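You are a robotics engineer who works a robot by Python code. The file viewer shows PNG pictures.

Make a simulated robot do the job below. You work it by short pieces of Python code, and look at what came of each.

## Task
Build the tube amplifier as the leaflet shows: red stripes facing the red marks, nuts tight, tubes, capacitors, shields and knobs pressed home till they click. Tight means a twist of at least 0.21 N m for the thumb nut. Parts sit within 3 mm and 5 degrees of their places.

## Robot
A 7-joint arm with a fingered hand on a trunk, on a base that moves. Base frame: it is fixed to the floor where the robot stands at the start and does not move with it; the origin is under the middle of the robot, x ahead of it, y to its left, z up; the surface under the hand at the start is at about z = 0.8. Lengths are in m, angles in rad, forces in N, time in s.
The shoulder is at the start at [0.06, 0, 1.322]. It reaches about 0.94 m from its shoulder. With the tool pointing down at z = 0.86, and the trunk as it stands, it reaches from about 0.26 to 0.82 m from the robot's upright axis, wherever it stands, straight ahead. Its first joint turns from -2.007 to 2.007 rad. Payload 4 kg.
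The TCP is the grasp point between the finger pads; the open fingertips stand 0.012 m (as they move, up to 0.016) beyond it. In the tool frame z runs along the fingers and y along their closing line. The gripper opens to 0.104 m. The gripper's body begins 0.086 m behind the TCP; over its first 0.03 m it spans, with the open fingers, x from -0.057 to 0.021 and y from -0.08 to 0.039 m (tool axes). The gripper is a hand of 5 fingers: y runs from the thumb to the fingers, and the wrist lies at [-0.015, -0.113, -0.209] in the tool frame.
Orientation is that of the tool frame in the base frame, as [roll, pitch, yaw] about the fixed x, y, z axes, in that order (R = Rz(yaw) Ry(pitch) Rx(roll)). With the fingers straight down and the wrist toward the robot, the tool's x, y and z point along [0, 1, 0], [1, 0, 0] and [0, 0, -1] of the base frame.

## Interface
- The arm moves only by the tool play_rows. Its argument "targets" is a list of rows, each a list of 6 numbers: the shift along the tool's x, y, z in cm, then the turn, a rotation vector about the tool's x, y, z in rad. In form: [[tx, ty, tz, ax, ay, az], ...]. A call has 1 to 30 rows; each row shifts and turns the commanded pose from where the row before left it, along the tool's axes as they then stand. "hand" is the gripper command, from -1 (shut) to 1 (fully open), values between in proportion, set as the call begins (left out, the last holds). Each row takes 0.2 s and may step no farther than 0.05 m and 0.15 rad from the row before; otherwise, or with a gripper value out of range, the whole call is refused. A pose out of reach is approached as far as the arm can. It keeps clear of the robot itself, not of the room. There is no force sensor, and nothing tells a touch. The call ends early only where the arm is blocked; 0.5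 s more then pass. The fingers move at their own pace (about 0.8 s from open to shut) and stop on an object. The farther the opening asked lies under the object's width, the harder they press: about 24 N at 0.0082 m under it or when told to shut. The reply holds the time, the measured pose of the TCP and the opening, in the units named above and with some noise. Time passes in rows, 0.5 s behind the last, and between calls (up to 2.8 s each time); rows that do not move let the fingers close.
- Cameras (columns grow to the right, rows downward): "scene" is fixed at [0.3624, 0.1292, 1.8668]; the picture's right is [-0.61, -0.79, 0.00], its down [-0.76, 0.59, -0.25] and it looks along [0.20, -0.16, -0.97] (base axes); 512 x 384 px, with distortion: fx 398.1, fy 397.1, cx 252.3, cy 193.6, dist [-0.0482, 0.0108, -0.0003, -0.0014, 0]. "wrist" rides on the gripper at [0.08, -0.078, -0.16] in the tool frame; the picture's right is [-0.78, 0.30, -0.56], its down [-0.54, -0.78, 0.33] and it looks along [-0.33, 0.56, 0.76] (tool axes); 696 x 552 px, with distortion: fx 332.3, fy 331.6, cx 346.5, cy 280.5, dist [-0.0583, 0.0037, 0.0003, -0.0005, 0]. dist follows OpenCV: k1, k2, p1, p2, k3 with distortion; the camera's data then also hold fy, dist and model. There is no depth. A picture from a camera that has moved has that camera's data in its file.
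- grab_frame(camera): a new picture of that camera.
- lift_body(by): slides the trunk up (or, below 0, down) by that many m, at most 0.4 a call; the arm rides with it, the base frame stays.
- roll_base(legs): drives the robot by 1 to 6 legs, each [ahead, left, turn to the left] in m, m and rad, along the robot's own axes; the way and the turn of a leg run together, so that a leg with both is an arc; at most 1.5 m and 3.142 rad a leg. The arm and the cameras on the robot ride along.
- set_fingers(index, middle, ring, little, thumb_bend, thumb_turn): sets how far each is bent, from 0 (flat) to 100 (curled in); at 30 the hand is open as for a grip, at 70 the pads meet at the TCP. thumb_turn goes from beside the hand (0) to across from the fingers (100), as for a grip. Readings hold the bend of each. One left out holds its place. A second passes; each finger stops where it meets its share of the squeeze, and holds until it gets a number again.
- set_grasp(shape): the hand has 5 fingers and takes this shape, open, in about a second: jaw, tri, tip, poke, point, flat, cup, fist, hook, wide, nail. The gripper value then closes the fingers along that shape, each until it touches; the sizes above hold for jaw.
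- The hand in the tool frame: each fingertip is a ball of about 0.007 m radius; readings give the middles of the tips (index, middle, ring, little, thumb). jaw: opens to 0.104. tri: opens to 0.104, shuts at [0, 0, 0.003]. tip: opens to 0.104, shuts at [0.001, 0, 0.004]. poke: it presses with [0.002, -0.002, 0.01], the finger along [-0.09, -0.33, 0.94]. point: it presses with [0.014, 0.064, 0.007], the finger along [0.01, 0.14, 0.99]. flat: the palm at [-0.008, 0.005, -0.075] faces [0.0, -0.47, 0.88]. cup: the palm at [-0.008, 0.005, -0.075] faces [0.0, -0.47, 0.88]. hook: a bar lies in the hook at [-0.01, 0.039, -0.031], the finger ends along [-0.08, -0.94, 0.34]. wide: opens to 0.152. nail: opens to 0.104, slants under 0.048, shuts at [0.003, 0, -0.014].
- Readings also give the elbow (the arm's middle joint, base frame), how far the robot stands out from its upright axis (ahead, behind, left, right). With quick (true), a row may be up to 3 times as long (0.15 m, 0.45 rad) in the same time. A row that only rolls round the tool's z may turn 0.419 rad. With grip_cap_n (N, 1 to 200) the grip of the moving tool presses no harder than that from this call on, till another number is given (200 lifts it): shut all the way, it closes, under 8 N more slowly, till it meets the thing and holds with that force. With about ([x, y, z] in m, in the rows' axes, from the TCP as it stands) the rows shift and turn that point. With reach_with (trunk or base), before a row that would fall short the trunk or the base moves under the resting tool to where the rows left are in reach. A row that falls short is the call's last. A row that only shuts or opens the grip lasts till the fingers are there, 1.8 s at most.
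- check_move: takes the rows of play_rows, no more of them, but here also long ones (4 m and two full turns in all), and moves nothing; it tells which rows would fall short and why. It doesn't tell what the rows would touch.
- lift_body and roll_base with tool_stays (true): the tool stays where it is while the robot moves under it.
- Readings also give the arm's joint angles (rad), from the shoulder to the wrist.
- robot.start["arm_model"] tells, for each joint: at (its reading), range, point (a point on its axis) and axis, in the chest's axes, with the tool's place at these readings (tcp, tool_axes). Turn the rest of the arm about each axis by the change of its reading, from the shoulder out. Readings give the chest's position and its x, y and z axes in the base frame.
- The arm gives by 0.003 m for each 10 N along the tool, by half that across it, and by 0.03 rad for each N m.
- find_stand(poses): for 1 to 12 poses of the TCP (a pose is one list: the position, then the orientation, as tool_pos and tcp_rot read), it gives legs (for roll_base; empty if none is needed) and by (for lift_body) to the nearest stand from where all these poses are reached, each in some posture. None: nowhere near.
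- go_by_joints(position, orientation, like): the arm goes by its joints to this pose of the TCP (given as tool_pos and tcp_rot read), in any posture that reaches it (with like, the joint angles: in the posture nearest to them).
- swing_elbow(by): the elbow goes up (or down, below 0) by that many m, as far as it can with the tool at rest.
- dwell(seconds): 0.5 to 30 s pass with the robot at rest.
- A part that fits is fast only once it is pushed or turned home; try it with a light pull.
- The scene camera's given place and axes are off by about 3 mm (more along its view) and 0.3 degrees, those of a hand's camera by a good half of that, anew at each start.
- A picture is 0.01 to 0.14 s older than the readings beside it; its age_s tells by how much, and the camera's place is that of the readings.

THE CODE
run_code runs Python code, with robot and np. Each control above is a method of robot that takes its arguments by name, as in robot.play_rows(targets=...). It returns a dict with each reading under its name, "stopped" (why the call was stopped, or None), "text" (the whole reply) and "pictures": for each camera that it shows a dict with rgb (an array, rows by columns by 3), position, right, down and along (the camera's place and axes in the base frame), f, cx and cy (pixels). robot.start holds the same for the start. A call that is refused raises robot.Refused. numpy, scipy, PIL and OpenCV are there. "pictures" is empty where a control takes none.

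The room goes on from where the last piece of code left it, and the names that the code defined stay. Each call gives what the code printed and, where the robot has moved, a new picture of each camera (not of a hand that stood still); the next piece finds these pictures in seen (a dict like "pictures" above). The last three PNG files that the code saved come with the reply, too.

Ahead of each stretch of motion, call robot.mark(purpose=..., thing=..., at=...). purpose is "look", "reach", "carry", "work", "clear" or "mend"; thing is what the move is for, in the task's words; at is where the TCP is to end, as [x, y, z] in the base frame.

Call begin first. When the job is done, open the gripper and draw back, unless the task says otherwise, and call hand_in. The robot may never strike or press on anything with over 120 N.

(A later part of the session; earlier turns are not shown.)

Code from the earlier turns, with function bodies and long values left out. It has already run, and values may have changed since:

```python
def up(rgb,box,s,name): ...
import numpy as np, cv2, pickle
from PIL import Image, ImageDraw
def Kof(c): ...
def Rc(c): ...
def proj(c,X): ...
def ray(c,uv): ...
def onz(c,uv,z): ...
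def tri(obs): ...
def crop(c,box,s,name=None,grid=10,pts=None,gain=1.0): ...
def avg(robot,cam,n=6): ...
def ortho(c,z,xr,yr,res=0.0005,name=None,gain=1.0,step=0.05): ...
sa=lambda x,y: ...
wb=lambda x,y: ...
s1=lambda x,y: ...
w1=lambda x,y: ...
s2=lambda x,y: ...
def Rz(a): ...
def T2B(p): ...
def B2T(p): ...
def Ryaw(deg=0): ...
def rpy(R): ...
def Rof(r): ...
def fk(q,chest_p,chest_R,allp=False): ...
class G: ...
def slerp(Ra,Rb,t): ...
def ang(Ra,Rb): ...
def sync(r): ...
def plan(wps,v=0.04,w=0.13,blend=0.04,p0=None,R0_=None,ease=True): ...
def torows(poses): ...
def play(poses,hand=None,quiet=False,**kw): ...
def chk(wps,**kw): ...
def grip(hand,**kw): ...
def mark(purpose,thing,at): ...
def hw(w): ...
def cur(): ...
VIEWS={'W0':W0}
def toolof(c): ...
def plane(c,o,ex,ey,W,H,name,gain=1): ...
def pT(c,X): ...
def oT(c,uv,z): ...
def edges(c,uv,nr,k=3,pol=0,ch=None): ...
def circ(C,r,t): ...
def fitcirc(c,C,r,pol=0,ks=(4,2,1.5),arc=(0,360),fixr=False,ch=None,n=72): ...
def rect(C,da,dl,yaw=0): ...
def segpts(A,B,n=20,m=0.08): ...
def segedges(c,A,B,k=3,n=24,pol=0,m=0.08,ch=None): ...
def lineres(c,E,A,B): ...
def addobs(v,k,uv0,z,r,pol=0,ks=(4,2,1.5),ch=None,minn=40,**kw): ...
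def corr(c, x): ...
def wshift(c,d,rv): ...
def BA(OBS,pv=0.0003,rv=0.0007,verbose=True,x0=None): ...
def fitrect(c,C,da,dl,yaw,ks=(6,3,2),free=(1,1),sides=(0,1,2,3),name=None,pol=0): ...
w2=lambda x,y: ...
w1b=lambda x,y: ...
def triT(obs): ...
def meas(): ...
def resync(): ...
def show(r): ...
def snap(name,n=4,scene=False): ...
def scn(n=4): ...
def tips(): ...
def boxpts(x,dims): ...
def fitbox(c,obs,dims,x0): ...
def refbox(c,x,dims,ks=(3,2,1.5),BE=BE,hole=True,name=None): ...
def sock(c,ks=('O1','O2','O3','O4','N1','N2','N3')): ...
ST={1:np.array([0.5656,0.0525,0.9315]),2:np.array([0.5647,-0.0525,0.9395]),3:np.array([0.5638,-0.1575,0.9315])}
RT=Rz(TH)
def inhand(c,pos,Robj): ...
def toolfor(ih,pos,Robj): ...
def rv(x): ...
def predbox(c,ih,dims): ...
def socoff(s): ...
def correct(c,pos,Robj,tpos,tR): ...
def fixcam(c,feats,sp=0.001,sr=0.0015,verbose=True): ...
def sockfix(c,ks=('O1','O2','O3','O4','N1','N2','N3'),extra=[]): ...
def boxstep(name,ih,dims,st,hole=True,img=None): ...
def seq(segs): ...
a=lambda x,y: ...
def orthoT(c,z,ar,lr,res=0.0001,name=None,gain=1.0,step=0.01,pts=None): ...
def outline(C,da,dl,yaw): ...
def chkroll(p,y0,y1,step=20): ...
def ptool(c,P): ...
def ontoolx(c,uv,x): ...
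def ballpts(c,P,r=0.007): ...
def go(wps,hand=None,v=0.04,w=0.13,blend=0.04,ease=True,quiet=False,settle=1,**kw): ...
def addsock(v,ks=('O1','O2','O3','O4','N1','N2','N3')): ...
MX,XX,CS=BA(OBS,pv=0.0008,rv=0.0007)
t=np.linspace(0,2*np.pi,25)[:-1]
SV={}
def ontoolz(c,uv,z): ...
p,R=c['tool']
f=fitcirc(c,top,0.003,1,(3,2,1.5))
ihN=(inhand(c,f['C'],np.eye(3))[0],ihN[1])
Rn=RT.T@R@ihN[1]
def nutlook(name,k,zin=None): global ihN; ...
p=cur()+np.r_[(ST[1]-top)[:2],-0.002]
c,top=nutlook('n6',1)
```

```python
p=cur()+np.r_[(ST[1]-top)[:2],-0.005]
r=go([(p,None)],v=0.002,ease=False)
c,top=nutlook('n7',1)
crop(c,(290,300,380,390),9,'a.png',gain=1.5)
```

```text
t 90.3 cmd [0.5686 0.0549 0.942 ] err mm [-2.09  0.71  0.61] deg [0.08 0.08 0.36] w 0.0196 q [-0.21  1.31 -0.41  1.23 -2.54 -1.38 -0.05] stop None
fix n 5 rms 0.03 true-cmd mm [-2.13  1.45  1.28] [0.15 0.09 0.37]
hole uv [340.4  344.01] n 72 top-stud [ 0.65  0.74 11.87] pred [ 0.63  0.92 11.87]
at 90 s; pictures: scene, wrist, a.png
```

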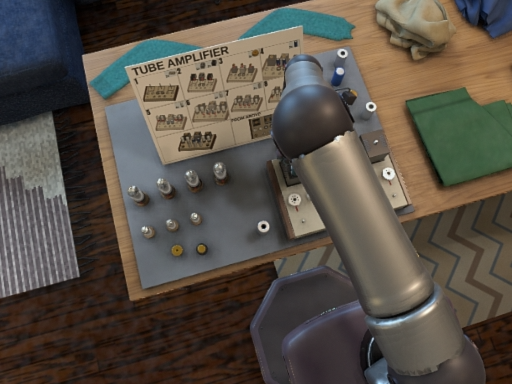

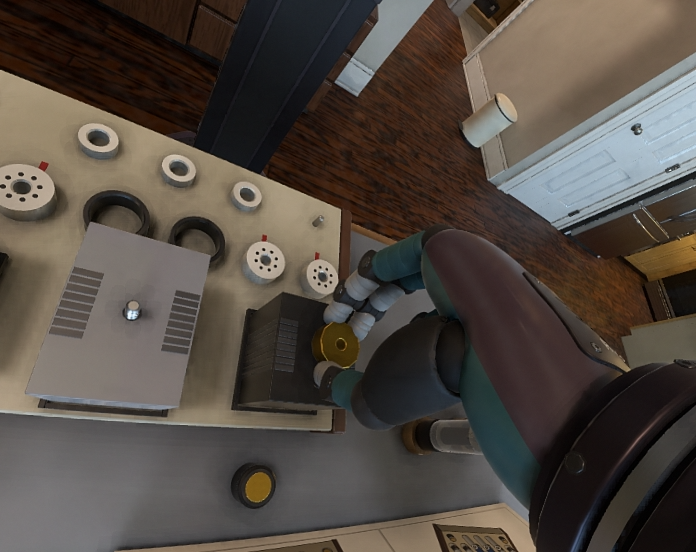

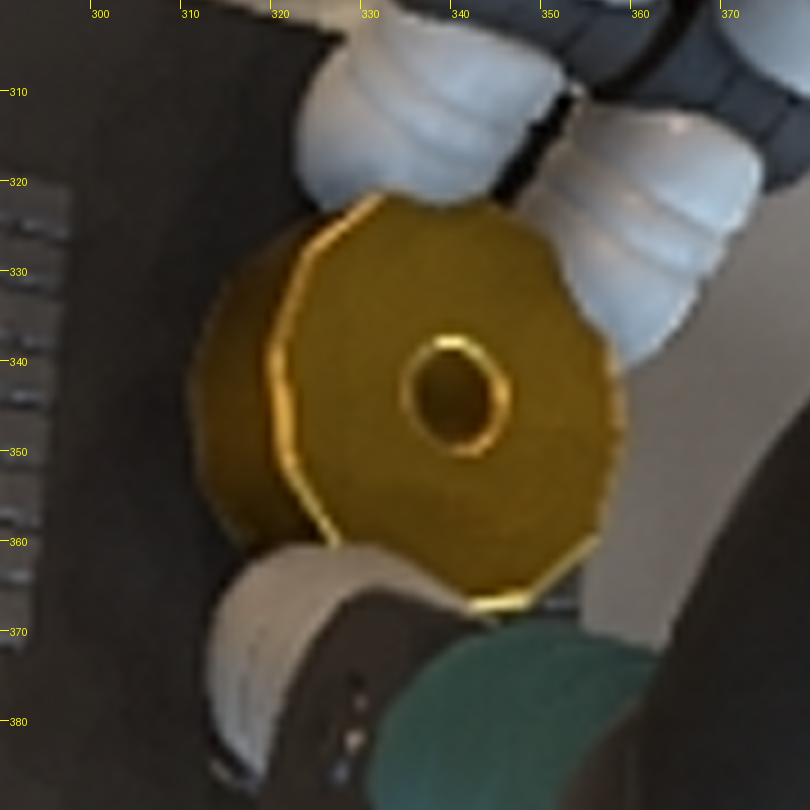

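```python
p=cur()+[-0.0005,-0.0006,-0.0035]
r=go([(p,None)],v=0.0015,ease=False)
c,top=nutlook('n8',1)
```

```text
t 91.2 cmd [0.5681 0.0543 0.9385] err mm [-1.04  0.09 -0.25] deg [0.24 0.03 0.38] w 0.0196 q [-0.21  1.32 -0.41  1.22 -2.54 -1.37 -0.05] stop None
fix n 5 rms 0.02 true-cmd mm [-1.8   1.51  0.39] [0.22 0.07 0.33]
hole uv [340.36 344.02] n 72 top-stud [0.49 0.17 7.48] pred [0.46 0.38 7.48]
at 91 s; pictures: scene, wrist
```

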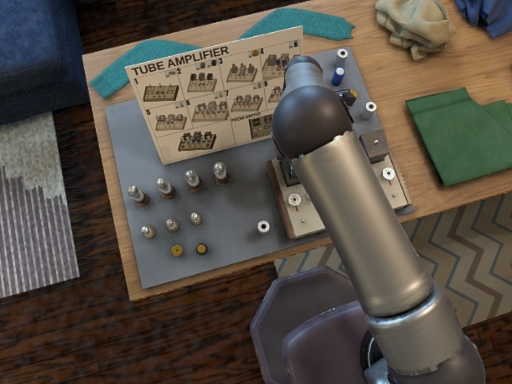

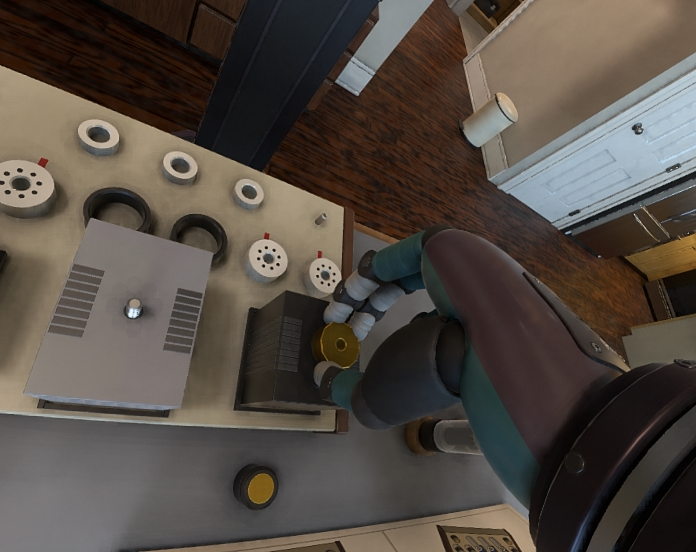

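```python
p=cur()+[-0.0003,-0.0001,-0.004]
r=go([(p,None)],v=0.0015,ease=False)
c,top=nutlook('n9',1)
```

```text
t 92.4 cmd [0.5678 0.0542 0.9345] err mm [-0.21  0.1   2.92] deg [ 0.18 -0.    0.36] w 0.0189 q [-0.21  1.33 -0.41  1.22 -2.54 -1.37 -0.05] stop None
fix n 5 rms 0.03 true-cmd mm [-1.53  0.83  2.62] [0.19 0.03 0.37]
hole uv [341.16 343.83] n 72 top-stud [ 0.27 -0.07  5.71] pred [ 0.43 -0.41  5.71]
at 92 s; pictures: scene, wrist
```

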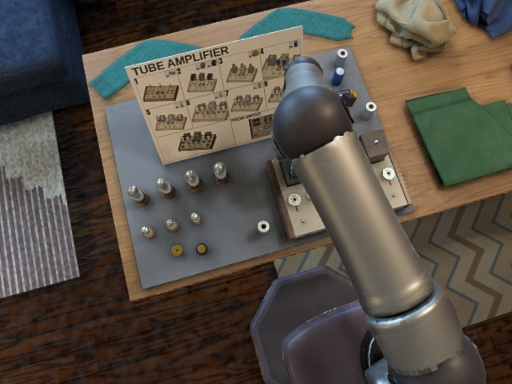

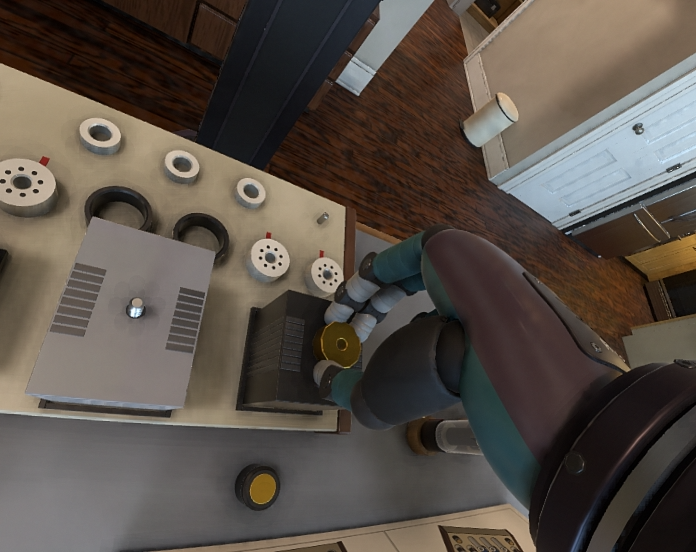

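```python
def yawof(R):
    y=B2T(R[:,1]);return np.degrees(np.arctan2(y[1],y[0]))
def bias(y): return np.array([np.interp(y,[0,160],[0,-0.0017]),np.interp(y,[0,160],[0.0005,0.0011]),0])
def turn(k,y0,y1,z0,z1,hand=None,w=8.2,extra=np.zeros(3),settle=1):
    n=int(np.ceil(abs(y1-y0)/w))+1;wt=np.ones(n);wt[0]=wt[-1]=.5;s=np.cumsum(wt)/wt.sum();ps=[]
    for u in s:
        y=y0+u*(y1-y0);R=Ryaw(y);p=np.r_[ST[k][:2],0]-B2T(R@np.r_[ihN[0][:2],0])-bias(y)+extra;p[2]=z0+u*(z1-z0);ps.append((T2B(p),R))
    return play(ps+ps[-1:]*settle,hand)
def nutimg(names,fn='a.png'):
    Image.fromarray(np.hstack([np.array(crop(VIEWS[v],(295,295,380,390),6,gain=1.7)) for v in names])).save(fn)
mark('work','thumb nut',(ST[1][0],ST[1][1],0.932))
r=turn(1,160,80,0.9345,0.9342);tips()
c=snap('n10',3);nutimg(['n9','n10'])
```

```text
t 95.1 cmd [0.569  0.0545 0.9342] err mm [-1.26 -0.5   3.73] deg [-0.03 -0.1   0.52] w 0.0181 q [-0.    1.18 -0.33  1.63 -1.78 -1.    0.44] stop None
[64.0, 64.0, 100.0, 100.0, 61.0, 100.0] [[0.0088, 0.0153, 0.0039], [-0.0082, 0.015, 0.0045], [-0.0006, -0.0194, 0.0033]]
at 95 s; pictures: scene, wrist, a.png
```

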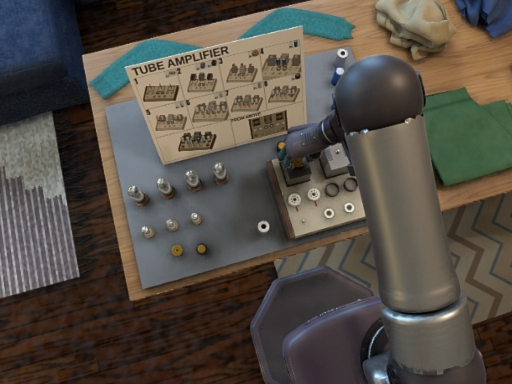

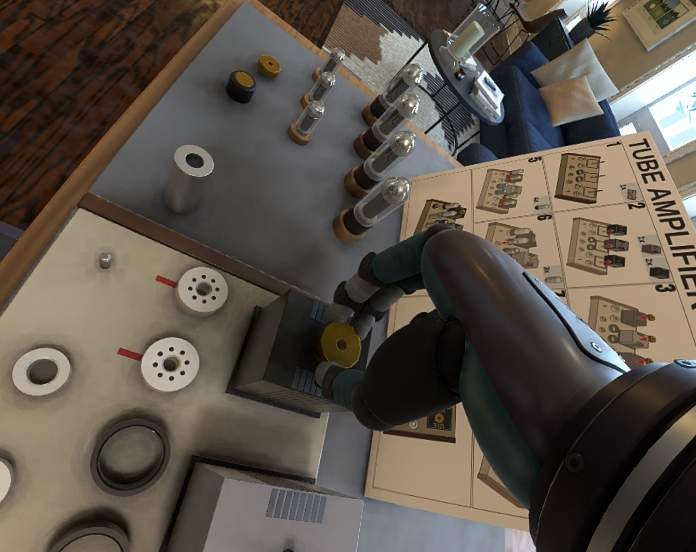

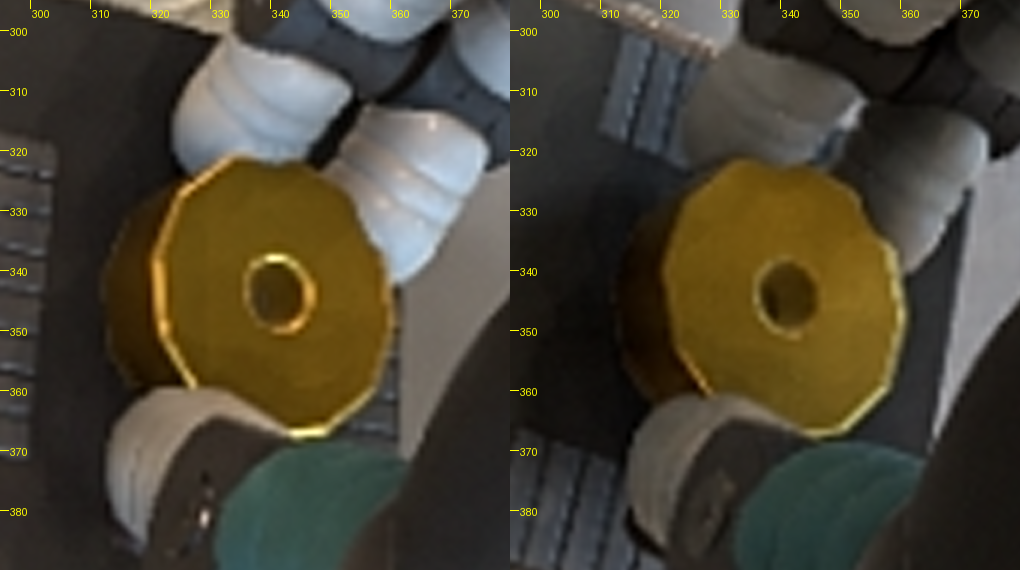

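```python
def nutz(c,k):
    # height of the nut's top from the hole's ray and the stud's axis
    p,R=c['tool'];top=B2T(p+R@ihN[0]);f=fitcirc(c,top,0.003,1,(3,2,1.5))
    o=B2T(c['position']);d=B2T(ray(c,f['uv'])[0]);s=(ST[k][:2]-o[:2])@d[:2]/(d[:2]@d[:2]);Q=o+s*d
    print('hole uv',np.round(f['uv'],2),'hand-based top',np.round((top-ST[k])*1e3,2),'axis-based',np.round((Q-ST[k])*1e3,2),'tcp',B2T(p))
for v in['n8','n9','n10']: nutz(sockfix(VIEWS[v]),1)
```

```text
fix n 5 rms 0.02 true-cmd mm [-1.8   1.51  0.39] [0.22 0.07 0.33]
hole uv [340.36 344.02] hand-based top [0.46 0.38 7.48] axis-based [0.47 0.2  7.43] tcp [0.5663 0.0558 0.9389]
fix n 5 rms 0.03 true-cmd mm [-1.53  0.83  2.62] [0.19 0.03 0.37]
hole uv [341.16 343.83] hand-based top [ 0.43 -0.41  5.71] axis-based [0.2  0.09 5.47] tcp [0.5663 0.055  0.9371]
fix n 3 rms 0.05 true-cmd mm [-1.38  0.76  2.88] [-0.02 -0.1   0.58]
hole uv [341.51 344.21] hand-based top [-0.52 -0.05  5.67] axis-based [ 0.   -0.    5.76] tcp [0.5676 0.0553 0.9371]
at 95 s; pictures: none, as the robot has not moved
```

```python
r=turn(1,80,-40,0.9342,0.9340);tips()
c=snap('n11',3);nutz(sockfix(c),1);nutimg(['n10','n11'])
```

```text
t 98.9 cmd [0.5674 0.0518 0.934 ] err mm [-0.94  2.47  2.44] deg [ 0.1  -0.2   0.25] w 0.0181 q [-0.57  1.14 -0.42  1.98  0.68 -0.3   0.46] stop None
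[64.0, 64.0, 100.0, 100.0, 60.0, 100.0] [[0.0091, 0.0158, 0.0043], [-0.0082, 0.015, 0.0045], [0.0008, -0.0183, 0.0015]]
fix n 5 rms 0.05 true-cmd mm [-0.22  1.39  2.65] [ 0.05 -0.19  0.28]
hole uv [341.46 342.86] hand-based top [-0.24  0.89  5.25] axis-based [0.3  0.02 5.08] tcp [0.5672 0.0532 0.9366]
at 99 s; pictures: scene, wrist, a.png
```

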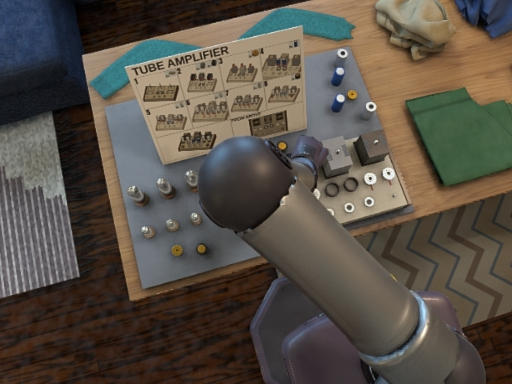

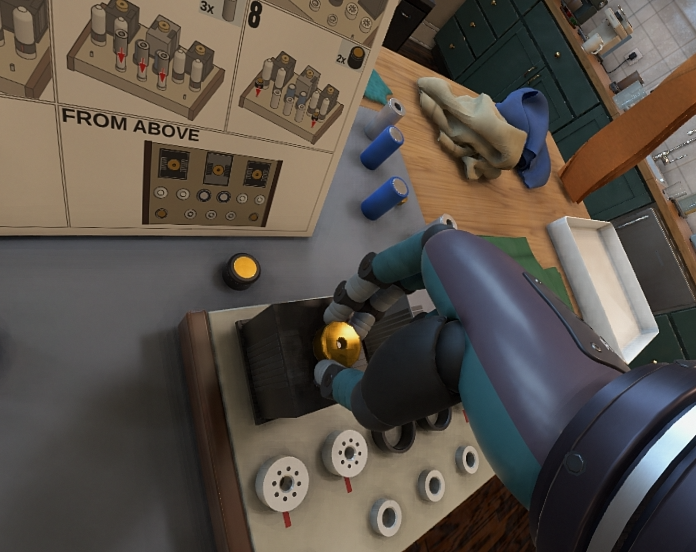

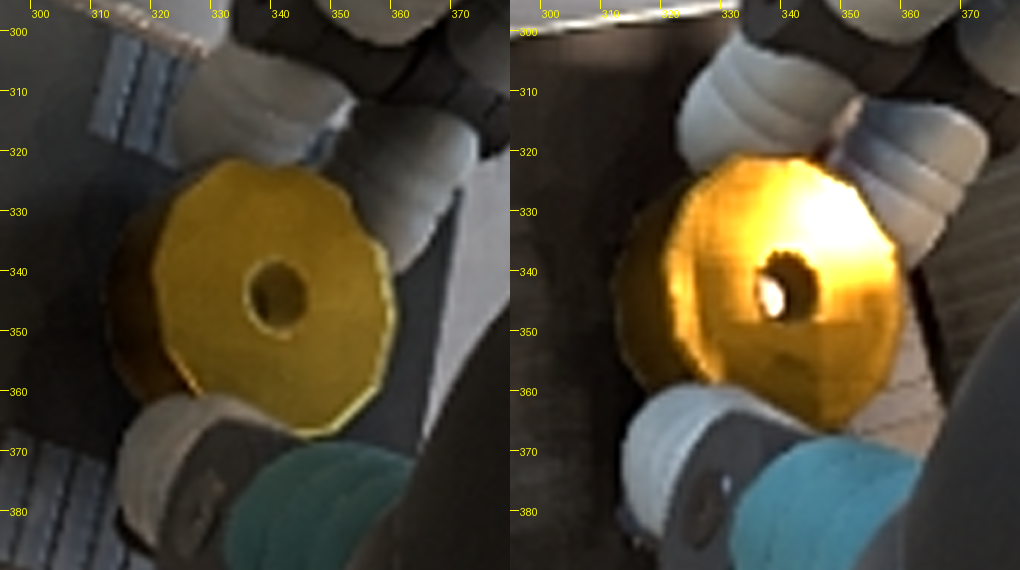

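```python
def bias(y): return np.array([np.interp(y,[-160,-40,80,160],[-0.0002,-0.0002,-0.0012,-0.0017]),np.interp(y,[-160,-40,80,160],[0.001,0.001,0.0008,0.001]),0])
r=turn(1,-40,-165,0.9340,0.9338);tips()
c=snap('n12',3);nutimg(['n11','n12'])
try: nutz(sockfix(c),1)
except Exception as e: print(e);nutz(c,1)
```

```text
t 102.8 cmd [0.5655 0.0536 0.9338] err mm [-1.32  0.26  3.2 ] deg [ 0.06 -0.09  0.84] w 0.017 q [-0.69  1.66 -1.15  1.25  1.06  1.6   2.38] stop None
[65.0, 65.0, 100.0, 100.0, 60.0, 100.0] [[0.0102, 0.0136, 0.0034], [-0.0082, 0.0138, 0.0046], [0.0014, -0.0185, 0.0028]]
fix n 5 rms 0.05 true-cmd mm [-0.26  0.86  2.88] [ 0.04 -0.06  0.8 ]
hole uv [340.45 344.81] hand-based top [-0.06 -0.11  5.27] axis-based [0.14 0.22 4.81] tcp [0.5652 0.0544 0.9367]
at 103 s; pictures: scene, wrist, a.png
```

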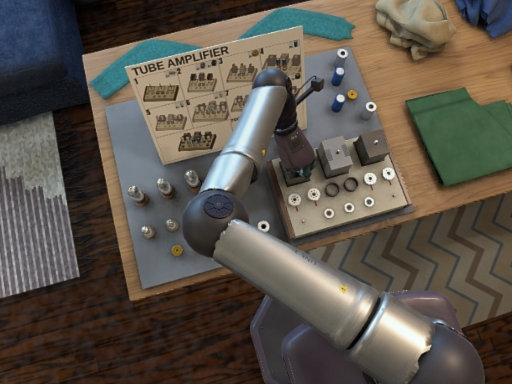

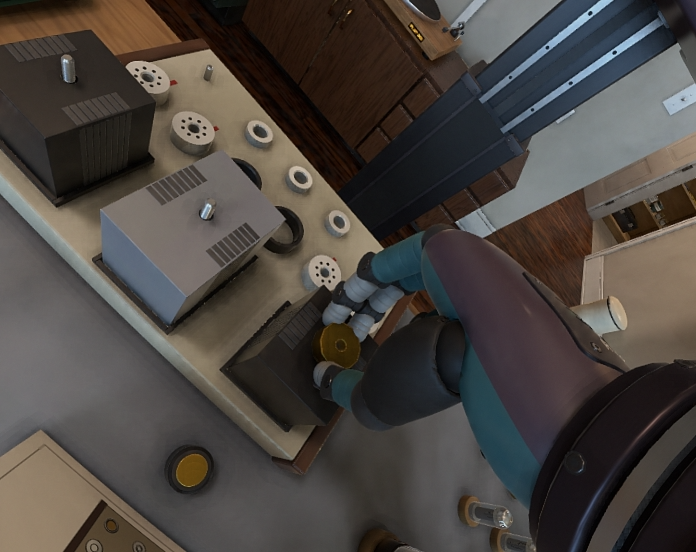

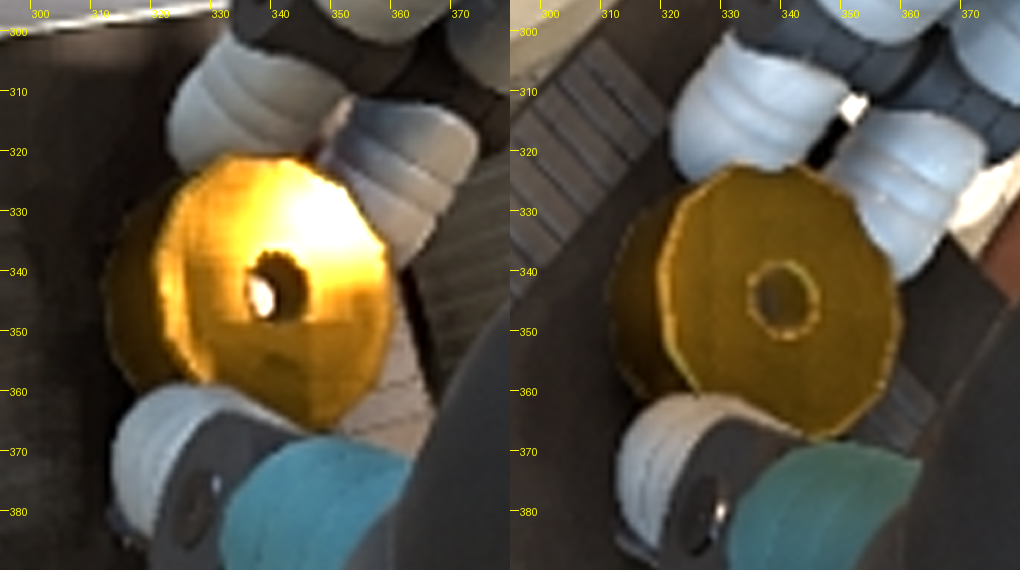

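```python
def nutphase(c,verbose=True):
    # work in tool axes: a pseudo camera whose "table" is the tool frame turned upside down
    p,R=c['tool'];F=np.diag([1,-1,-1.]);d=dict(c)
    M=RT@F@R.T;d['position']=M@(c['position']-p);A=Rc(c)@M.T;d['right'],d['down'],d['along']=A
    f=fitcirc(d,F@ihN[0],0.003,1,(3,2,1.5));C=f['C']
    tt=np.radians(np.arange(0,360,2.));uv=pT(d,circ(C,0.0136,tt));nr=uv-pT(d,C);nr/=np.linalg.norm(nr,axis=1,keepdims=True)
    E,g=edges(d,uv,nr,2,-1,ch=(0.6,0.4,-0.6));Q=oT(d,E,C[2])-C;th=np.arctan2(Q[:,1],Q[:,0]);rr=np.hypot(Q[:,0],Q[:,1]);dg=np.degrees(tt)
    m=(g>1.5)&(((dg>100)&(dg<205))|(dg<45)|(dg>320))
    best=[]
    for ph in np.arange(0,30,0.5):
        u=(np.degrees(th[m])-ph)%30-15;mod=0.0135/np.cos(np.radians(u));X=np.c_[np.ones(m.sum()),np.cos(th[m]),np.sin(th[m]),np.cos(2*th[m])]
        e=rr[m]-mod;w=np.ones(len(e))
        for it in range(4):
            co=np.linalg.lstsq(X*w[:,None],e*w,rcond=None)[0];res=e-X@co;w=1/np.sqrt(1+(res/0.00015)**2)
        best.append(np.mean(np.log1p((res/0.00015)**2)))
    best=np.array(best);ph=0.5*best.argmin()
    if verbose: print('phase',ph,'score',round(best.min(),2),round(best.max(),2),'centre',np.round((F@C)[:2]*1e3,2))
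    return ph
for v in['n3','n4','n8','n9','n10','n11','n12']: print(v,end=' ');nutphase(VIEWS[v])
def rewind(k,y0,y1,z,w=19.):
    p=np.r_[ST[k][:2],0]-bias(0);p[2]=z
    r=play([(T2B(p),Ryaw(y0))],hand=hw(0.050),quiet=True)
    n=int(np.ceil(abs(y1-y0)/w))+2;wt=np.ones(n);wt[0]=wt[-1]=.35;wt[1]=wt[-2]=.7;s=np.cumsum(wt)/wt.sum()
    ps=[(T2B(p),Ryaw(y0))]+[(T2B(p),Ryaw(y0+u*(y1-y0))) for u in s]
    q=np.r_[ST[k][:2],0]-B2T(Ryaw(y1)@np.r_[ihN[0][:2],0])-bias(y1);q[2]=z
    return play(ps+[(T2B(q),Ryaw(y1))])
r=play([(T2B(cur()+[0,0,0.002]),G.R)],quiet=True)
r=rewind(1,-165,165,0.9358);tips()
c=snap('n13',3);nutz(sockfix(c),1);nutphase(c);nutimg(['n12','n13'])
```

```text
n3 phase 15.0 score 0.82 1.4 centre [ 0.88 -1.01]
n4 phase 17.0 score 1.04 1.2 centre [ 0.96 -1.46]
n8 phase 16.5 score 0.45 1.16 centre [ 1.14 -1.56]
n9 phase 13.5 score 0.39 1.08 centre [ 0.69 -1.2 ]
n10 phase 17.5 score 0.47 1.2 centre [ 0.4  -1.29]
n11 phase 15.5 score 0.85 1.27 centre [ 0.73 -0.6 ]
n12 phase 17.0 score 0.56 1.18 centre [ 0.92 -1.96]
t 109.0 cmd [0.5675 0.0543 0.9358] err mm [-1.74  1.24  1.69] deg [ 0.39 -0.07  0.19] w 0.0497 q [-0.28  1.35 -0.51  1.22 -2.48 -1.4  -0.15] stop None
[51.0, 51.0, 95.0, 96.0, 50.0, 100.0] [[0.0091, 0.0323, 0.0036], [-0.0073, 0.0324, 0.0041], [0.0002, -0.0334, 0.0028]]
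fix n 5 rms 0.03 true-cmd mm [-2.23  1.06  1.83] [ 0.36 -0.03  0.17]
hole uv [339.22 345.65] hand-based top [-0.53  0.05  6.22] axis-based [0.17 0.09 4.78] tcp [0.5652 0.0554 0.9376]
phase 17.0 score 0.08 1.14 centre [ 1.48 -2.81]
at 109 s; pictures: scene, wrist, a.png
```

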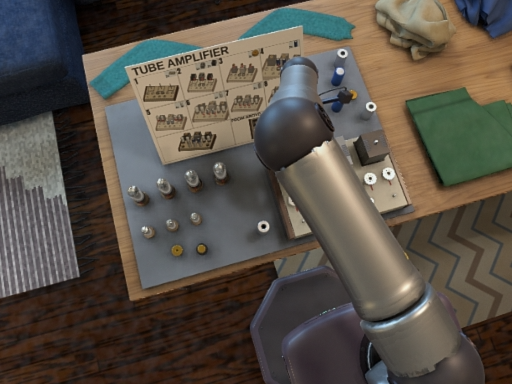

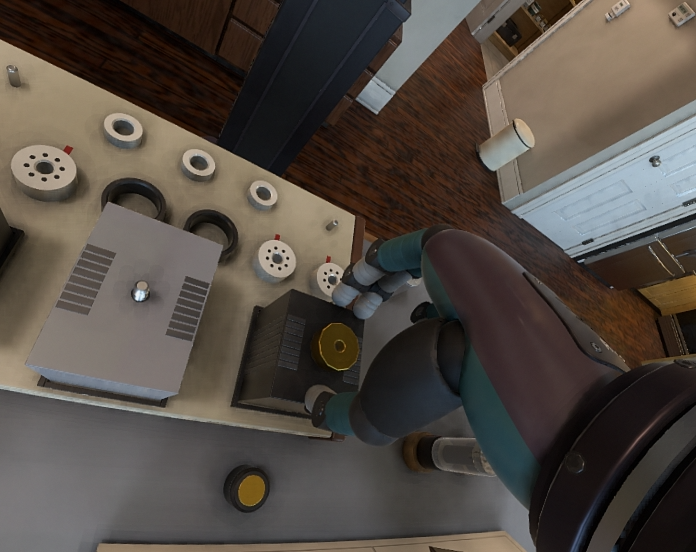

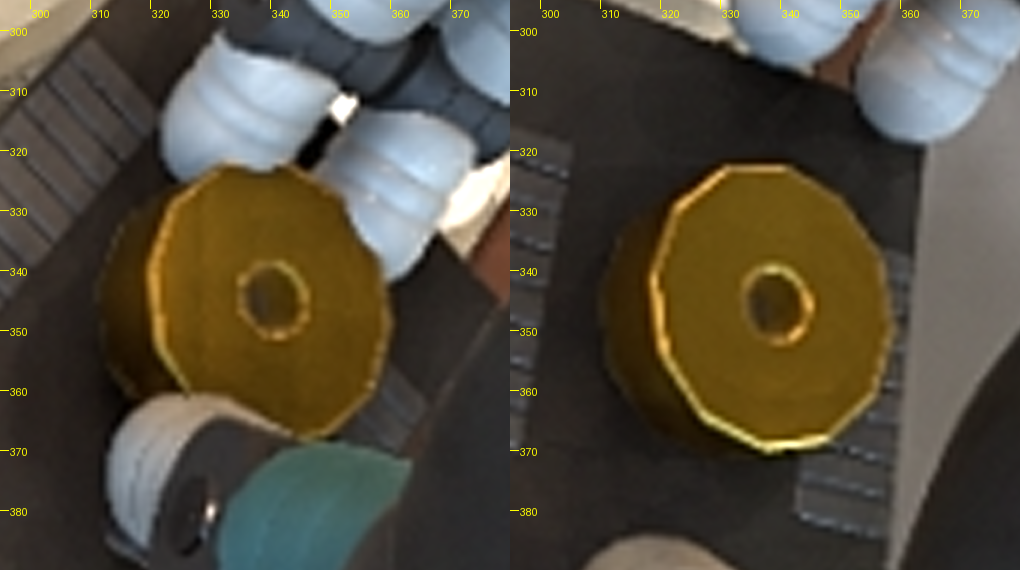

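```python
def stroke(k,z0,z1,y0=165,y1=-165,name='s'):
    r=play([(T2B(np.r_[cur()[:2],z0]),G.R)],hand=-1,quiet=True);r=grip(-1,quiet=True)
    c=snap(name+'a',2);nutphase(c)
    r=turn(k,y0,y1,z0,z1,settle=0);tips()
    c=snap(name+'b',3);nutz(sockfix(c),k);nutphase(c);nutimg([name+'a',name+'b'])
stroke(1,0.9347,0.9338,name='n14')
```

```text
phase 17.0 score 0.24 1.09 centre [ 0.77 -1.59]
t 117.5 cmd [0.5667 0.0513 0.9341] err mm [1.05 1.84 2.01] deg [ 0.05 -0.39  0.01] w 0.0154 q [-1.02  1.47 -0.93  1.8   0.93  0.44  1.06] stop None
t 120.3 cmd [0.5655 0.0536 0.9338] err mm [-0.41 -0.02  1.13] deg [-0.12 -0.09  0.36] w 0.0147 q [-0.66  1.62 -1.08  1.25  1.    1.56  2.41] stop None
[64.0, 65.0, 100.0, 100.0, 62.0, 100.0] [[0.0086, 0.0141, 0.0039], [-0.0088, 0.0146, 0.0024], [-0.0004, -0.0192, 0.0033]]
fix n 5 rms 0.04 true-cmd mm [-0.32  0.04  2.11] [-0.09 -0.03  0.39]
hole uv [340.86 345.97] hand-based top [-0.12 -0.95  4.51] axis-based [0.12 0.19 3.53] tcp [0.5652 0.0536 0.9359]
phase 18.5 score 0.35 1.23 centre [ 0.41 -2.45]
at 120 s; pictures: scene, wrist, a.png
```

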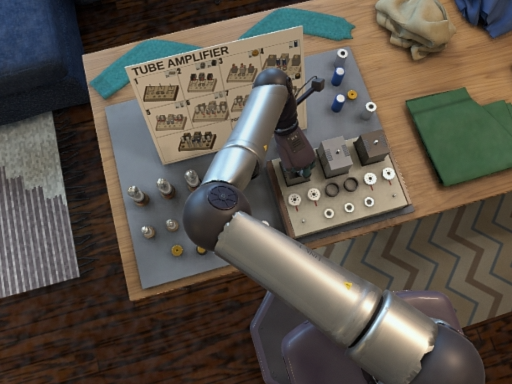

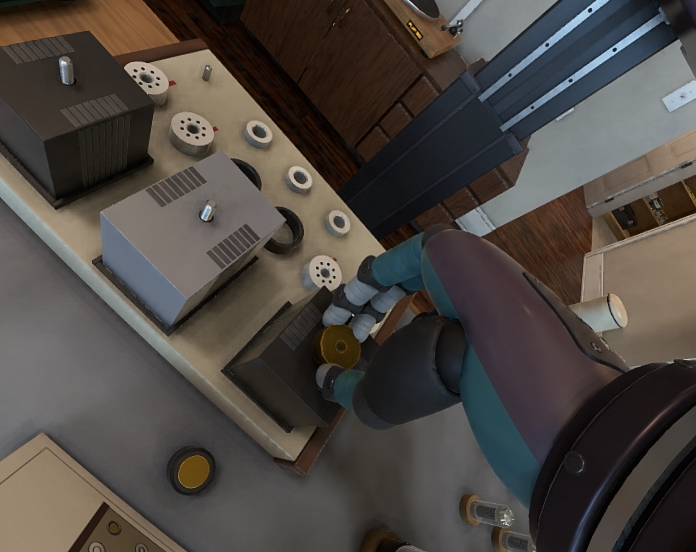

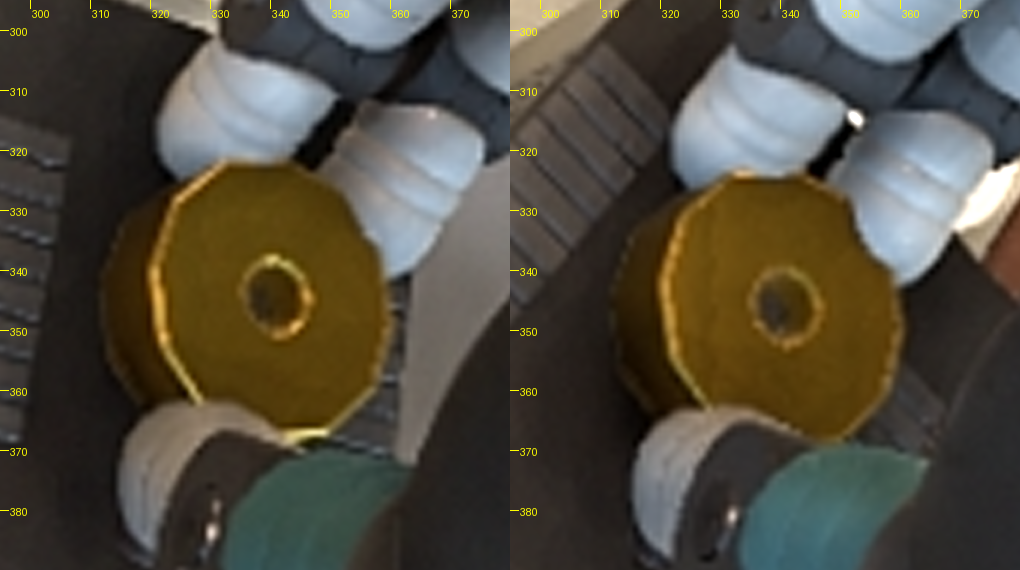

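```python
def turn(k,y0,y1,z0,z1,hand=None,w=11.8,extra=np.zeros(3),settle=0):
    n=int(np.ceil(abs(y1-y0)/w))+1;wt=np.ones(n);wt[0]=wt[-1]=.5;s=np.cumsum(wt)/wt.sum();ps=[]
    for u in s:
        y=y0+u*(y1-y0);R=Ryaw(y);p=np.r_[ST[k][:2],0]-B2T(R@np.r_[ihN[0][:2],0])-bias(y)+extra;p[2]=z0+u*(z1-z0);ps.append((T2B(p),R))
    return play(ps+ps[-1:]*settle,hand,quick=True)
def rewind(k,y0,y1,z,w=21.):
    p=np.r_[ST[k][:2],0]-bias(0);p[2]=z
    n=int(np.ceil(abs(y1-y0)/w))+2;wt=np.ones(n);wt[0]=wt[-1]=.35;wt[1]=wt[-2]=.7;s=np.cumsum(wt)/wt.sum()
    r=play([(G.p,G.R)],hand=hw(0.050),quiet=True)
    ps=[(T2B(p),Ryaw(y0))]+[(T2B(p),Ryaw(y0+u*(y1-y0))) for u in s]
    q=np.r_[ST[k][:2],0]-B2T(Ryaw(y1)@np.r_[ihN[0][:2],0])-bias(y1);q[2]=z
    return play(ps+[(T2B(q),Ryaw(y1))],quiet=True)
def stroke(k,z0,z1,y0=165,y1=-165,name='s'):
    r=play([(G.p,G.R)],hand=-1,quiet=True)
    c=snap(name+'a',2);nutphase(c)
    r=turn(k,y0,y1,z0,z1);tips()
    c=snap(name+'b',3);nutz(sockfix(c),k);nutphase(c);nutimg([name+'a',name+'b'])
rewind(1,-165,165,0.9334);stroke(1,0.9334,0.9322,name='n15')
```

```text
phase 18.5 score 0.26 1.04 centre [-0.25 -1.39]
t 135.0 cmd [0.5655 0.0536 0.9322] err mm [-0.97 -0.01  3.64] deg [ 0.   -0.16  0.31] w 0.0149 q [-0.68  1.65 -1.12  1.26  1.05  1.58  2.39] stop None
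[65.0, 65.0, 100.0, 100.0, 62.0, 100.0] [[0.0078, 0.0128, 0.0039], [-0.0097, 0.0143, 0.004], [-0.002, -0.0202, 0.0037]]
fix n 5 rms 0.04 true-cmd mm [-0.61 -0.9   3.  ] [-0.   -0.14  0.32]
hole uv [341.61 347.48] hand-based top [-0.41 -1.89  3.8 ] axis-based [0.12 0.19 2.73] tcp [0.5649 0.0527 0.9352]
phase 21.0 score 0.48 1.26 centre [-0.36 -3.02]
at 135 s; pictures: scene, wrist, a.png
```

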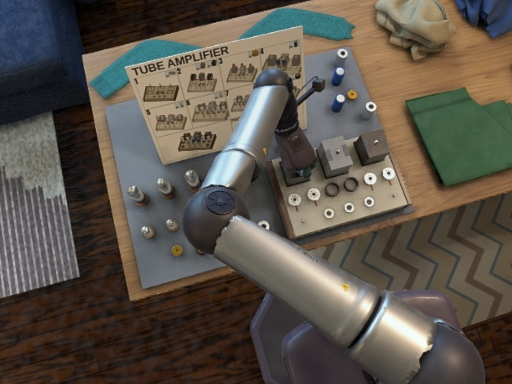

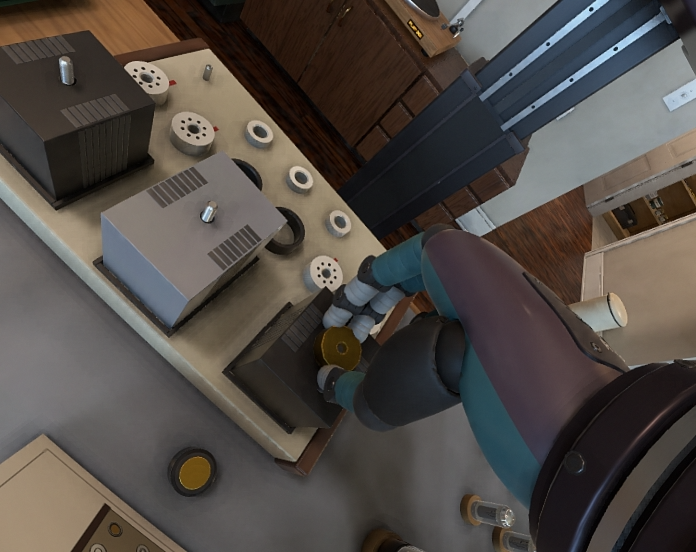

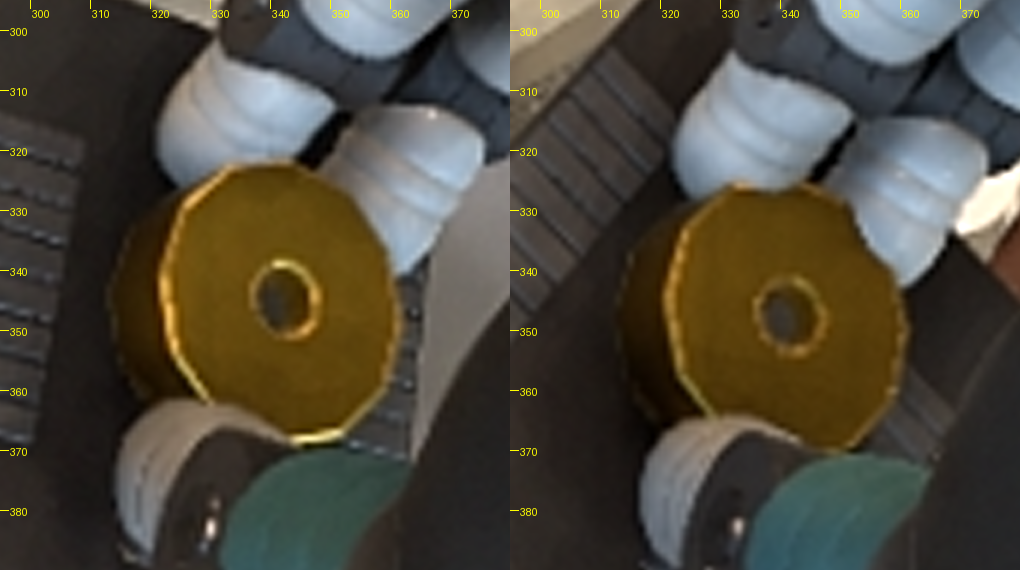

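```python
rewind(1,-165,165,0.9325);stroke(1,0.9325,0.9315,name='n16')
```

```text
phase 18.5 score 0.39 1.2 centre [ 0.23 -1.93]
t 149.4 cmd [0.5655 0.0536 0.9315] err mm [-0.66  1.61  3.89] deg [ 0.32 -0.38  0.31] w 0.0163 q [-0.68  1.63 -1.11  1.26  1.04  1.58  2.39] stop None
[64.0, 65.0, 100.0, 100.0, 62.0, 100.0] [[0.0079, 0.0144, 0.0041], [-0.0079, 0.0141, 0.0035], [0.0023, -0.0192, 0.0034]]
fix n 5 rms 0.06 true-cmd mm [-0.39  1.19  4.13] [ 0.29 -0.3   0.29]
hole uv [338.69 345.14] hand-based top [-0.19  0.2   4.24] axis-based [0.18 0.29 2.37] tcp [0.5651 0.0548 0.9356]
phase 15.5 score 0.24 1.11 centre [ 1.91 -2.7 ]
at 149 s; pictures: scene, wrist, a.png
```

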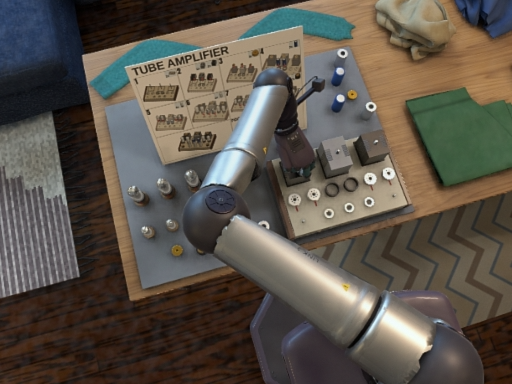

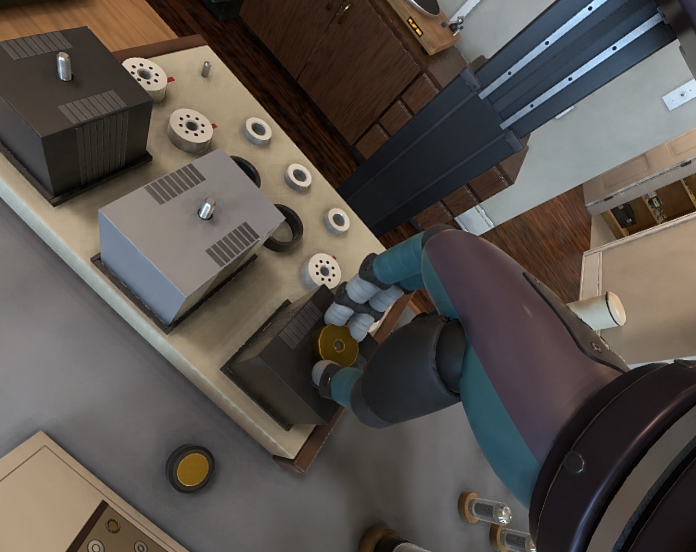

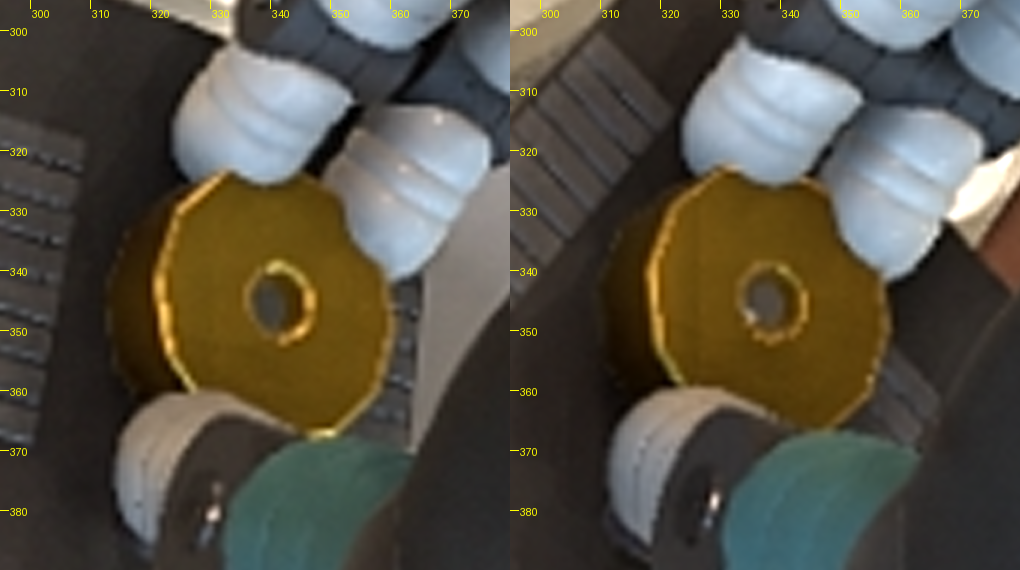

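```python
for v in['n13','n14a','n14b','n15a','n15b','n16a','n16b']:
    print(v,np.round(B2T(VIEWS[v]['cmd'][0]),4),end=' ');c=sockfix(VIEWS[v]);nutz(c,1)
for r_ in G.log[-14:]: print(r_['clock'],B2T(r_['tool_pos']),r_['gripper_width'],r_['trunk travel left (down, up)'],r_['chest position'],r_['chest axes'][2])
print(G.log[-1]['text'])
```

```text
n13 [0.5675 0.0543 0.9358] fix n 5 rms 0.03 true-cmd mm [-2.23  1.06  1.83] [ 0.36 -0.03  0.17]
hole uv [339.22 345.65] hand-based top [-0.53  0.05  6.22] axis-based [0.17 0.09 4.78] tcp [0.5652 0.0554 0.9376]
n14a [0.5675 0.0543 0.9347] fix n 5 rms 0.02 true-cmd mm [-1.51  0.79  1.71] [0.28 0.05 0.1 ]
hole uv [340.85 344.37] hand-based top [ 0.19 -0.22  5.  ] axis-based [0.25 0.13 4.67] tcp [0.566  0.0551 0.9364]
n14b [0.5655 0.0536 0.9338] fix n 5 rms 0.04 true-cmd mm [-0.32  0.04  2.11] [-0.09 -0.03  0.39]
hole uv [340.86 345.97] hand-based top [-0.12 -0.95  4.51] axis-based [0.12 0.19 3.53] tcp [0.5652 0.0536 0.9359]
n15a [0.5675 0.0543 0.9334] fix n 5 rms 0.03 true-cmd mm [-1.77 -0.12  1.62] [0.2  0.2  0.41]
hole uv [342.33 344.89] hand-based top [-0.06 -1.12  3.61] axis-based [0.16 0.09 3.58] tcp [0.5657 0.0542 0.935 ]
n15b [0.5655 0.0536 0.9322] fix n 5 rms 0.04 true-cmd mm [-0.61 -0.9   3.  ] [-0.   -0.14  0.32]
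hole uv [341.61 347.48] hand-based top [-0.41 -1.89  3.8 ] axis-based [0.12 0.19 2.73] tcp [0.5649 0.0527 0.9352]
n16a [0.5675 0.0543 0.9325] fix n 5 rms 0.03 true-cmd mm [-1.65 -0.62  3.61] [0.35 0.08 0.23]
hole uv [341.4  345.32] hand-based top [ 0.06 -1.62  4.69] axis-based [0.12 0.06 2.94] tcp [0.5658 0.0537 0.9361]
n16b [0.5655 0.0536 0.9315] fix n 5 rms 0.06 true-cmd mm [-0.39  1.19  4.13] [ 0.29 -0.3   0.29]
hole uv [338.69 345.14] hand-based top [-0.19  0.2   4.24] axis-based [0.18 0.29 2.37] tcp [0.5651 0.0548 0.9356]
103.8 [0.5662 0.0528 0.9361] 0.0317 [-0.902, 0.088] [0.0899, 0.0256, 1.3242] [0.0075, 0.0137, 0.9999]
109.0 [0.5673 0.0553 0.9369] 0.0497 [-0.902, 0.088] [0.0892, 0.0242, 1.3222] [0.0076, 0.0132, 0.9999]
109.8 [0.5678 0.0541 0.936 ] 0.0307 [-0.902, 0.088] [0.0891, 0.0242, 1.3222] [0.0075, 0.0132, 0.9999]
110.7 [0.5681 0.0541 0.9357] 0.0182 [-0.902, 0.088] [0.0892, 0.0241, 1.3222] [0.0076, 0.0131, 0.9999]
117.5 [0.5683 0.053  0.9351] 0.0154 [-0.902, 0.088] [0.0905, 0.027, 1.3219] [0.0077, 0.0142, 0.9999]
120.3 [0.5676 0.0549 0.9347] 0.0147 [-0.902, 0.088] [0.0903, 0.0263, 1.326] [0.0082, 0.0134, 0.9999]
122.0 [0.5651 0.0518 0.936 ] 0.0505 [-0.902, 0.088] [0.0901, 0.0244, 1.3258] [0.0075, 0.0137, 0.9999]
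126.6 [0.5677 0.0549 0.9345] 0.0505 [-0.902, 0.088] [0.0904, 0.0238, 1.3233] [0.0075, 0.0132, 0.9999]
128.6 [0.567  0.0538 0.9336] 0.0167 [-0.902, 0.088] [0.0904, 0.0238, 1.3233] [0.0075, 0.0132, 0.9999]
135.0 [0.5663 0.0524 0.9345] 0.0149 [-0.902, 0.088] [0.0913, 0.0239, 1.3243] [0.0084, 0.0129, 0.9999]
136.4 [0.5662 0.0515 0.9353] 0.0503 [-0.902, 0.088] [0.0893, 0.0253, 1.324] [0.0075, 0.0137, 0.9999]
140.9 [0.5674 0.0528 0.9367] 0.0503 [-0.902, 0.088] [0.0893, 0.0241, 1.3251] [0.0075, 0.0132, 0.9999]
143.0 [0.5682 0.0523 0.9359] 0.0173 [-0.902, 0.088] [0.0896, 0.0238, 1.3251] [0.0078, 0.013, 0.9999]
149.4 [0.5674 0.0538 0.9341] 0.0163 [-0.902, 0.088] [0.0902, 0.0233, 1.3223] [0.0082, 0.0131, 0.9999]
clock: 149.4
tool_pos: [0.5471, -0.1598, 0.9341]
tcp_rot: [-3.136, 0.003, -1.683]
gripper_width: 0.0163
shape: tri
bend: [64.0, 65.0, 100.0, 100.0, 62.0, 100.0]
fingertips: [[0.0079, 0.0144, 0.0041], [-0.0079, 0.0141, 0.0035], [-0.0251, -0.0054, -0.0659], [-0.037, -0.006, -0.0706], [0.0023, -0.0192, 0.0034]]
joint angles: [-0.675, 1.632, -1.112, 1.258, 1.037, 1.576, 2.391]
elbow: [0.4712, 0.0856, 1.3]
joints allow a turn about the tool's z of: [0.873, -6.283]
trunk travel left (down, up): [-0.902, 0.088]
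robot x, y, heading: [0.0826, 0.0084, -0.385]
stands out: [0.663, 0.276, 0.318, 0.275]
chest position: [0.0902, 0.0233, 1.3223]
chest axes: [[0.9277, -0.3733, -0.0027], [0.3732, 0.9276, -0.0152], [0.0082, 0.0131, 0.9999]]
at 149 s; pictures: none, as the robot has not moved
```

```python
def nutz(c,k,verbose=True):
    p,R=c['tool'];top=np.r_[ST[k][:2],G.nz];f=fitcirc(c,top,0.003,1,(4,3,2,1.5))
    o=B2T(c['position']);d=B2T(ray(c,f['uv'])[0]);s=(ST[k][:2]-o[:2])@d[:2]/(d[:2]@d[:2]);Q=o+s*d
    it=R.T@(T2B(Q)-p)
    if verbose: print('nut-stud',np.round((Q-ST[k])*1e3,2),'in tool',np.round(it*1e3,2),'chest z',c['r']['chest position'][2])
    G.nz=Q[2];return Q,it
G.nz=ST[1][2]+0.0024
def regrip(k,name):
    c=sockfix(snap(name+'o',2));Q,it=nutz(c,k);nutphase(c)
    d=it-np.array([0.0008,-0.0012,-0.0018]);p=G.p+G.R@d
    r=play([(p,G.R)],hand=-1,quiet=True);r=grip(-1,quiet=True)
    c=sockfix(snap(name+'a',2));nutz(c,k);nutphase(c)
rewind(1,-165,165,0.9325);regrip(1,'n17');z=cur()[2]
r=turn(1,165,0,z,z-0.0005);tips();c=sockfix(snap('n17b',3));nutz(c,1);nutphase(c);nutimg(['n17a','n17b'])
```

```text
fix n 5 rms 0.04 true-cmd mm [-2.13  0.03  4.82] [0.4  0.2  0.25]
nut-stud [0.16 0.08 1.89] in tool [-0.19 -1.77  2.81] chest z 1.3264
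phase 15.5 score 0.14 1.08 centre [ 1.83 -3.62]
fix n 5 rms 0.04 true-cmd mm [-1.88 -0.06  4.48] [0.32 0.16 0.23]
nut-stud [0.21 0.11 1.98] in tool [ 0.71 -0.95 -2.23] chest z 1.3263
phase 16.5 score 0.24 1.2 centre [ 0.19 -0.46]
t 161.2 cmd [0.5689 0.0521 0.9274] err mm [-0.8   1.37  3.8 ] deg [ 0.34 -0.26  0.12] w 0.0168 q [-0.23  1.11 -0.29  2.03 -0.27 -0.66  0.46] stop None
[64.0, 65.0, 100.0, 100.0, 61.0, 100.0] [[0.0093, 0.0144, 0.0039], [-0.0099, 0.0137, 0.003], [0.0002, -0.0182, 0.003]]
fix n 2 rms 0.03 true-cmd mm [-0.95  1.21  4.02] [ 0.33 -0.26  0.16]
nut-stud [0.09 0.09 1.05] in tool [ 0.78 -0.94 -2.25] chest z 1.3238
phase 17.5 score 0.61 1.19 centre [ 0.25 -0.44]
at 161 s; pictures: scene, wrist, a.png
```

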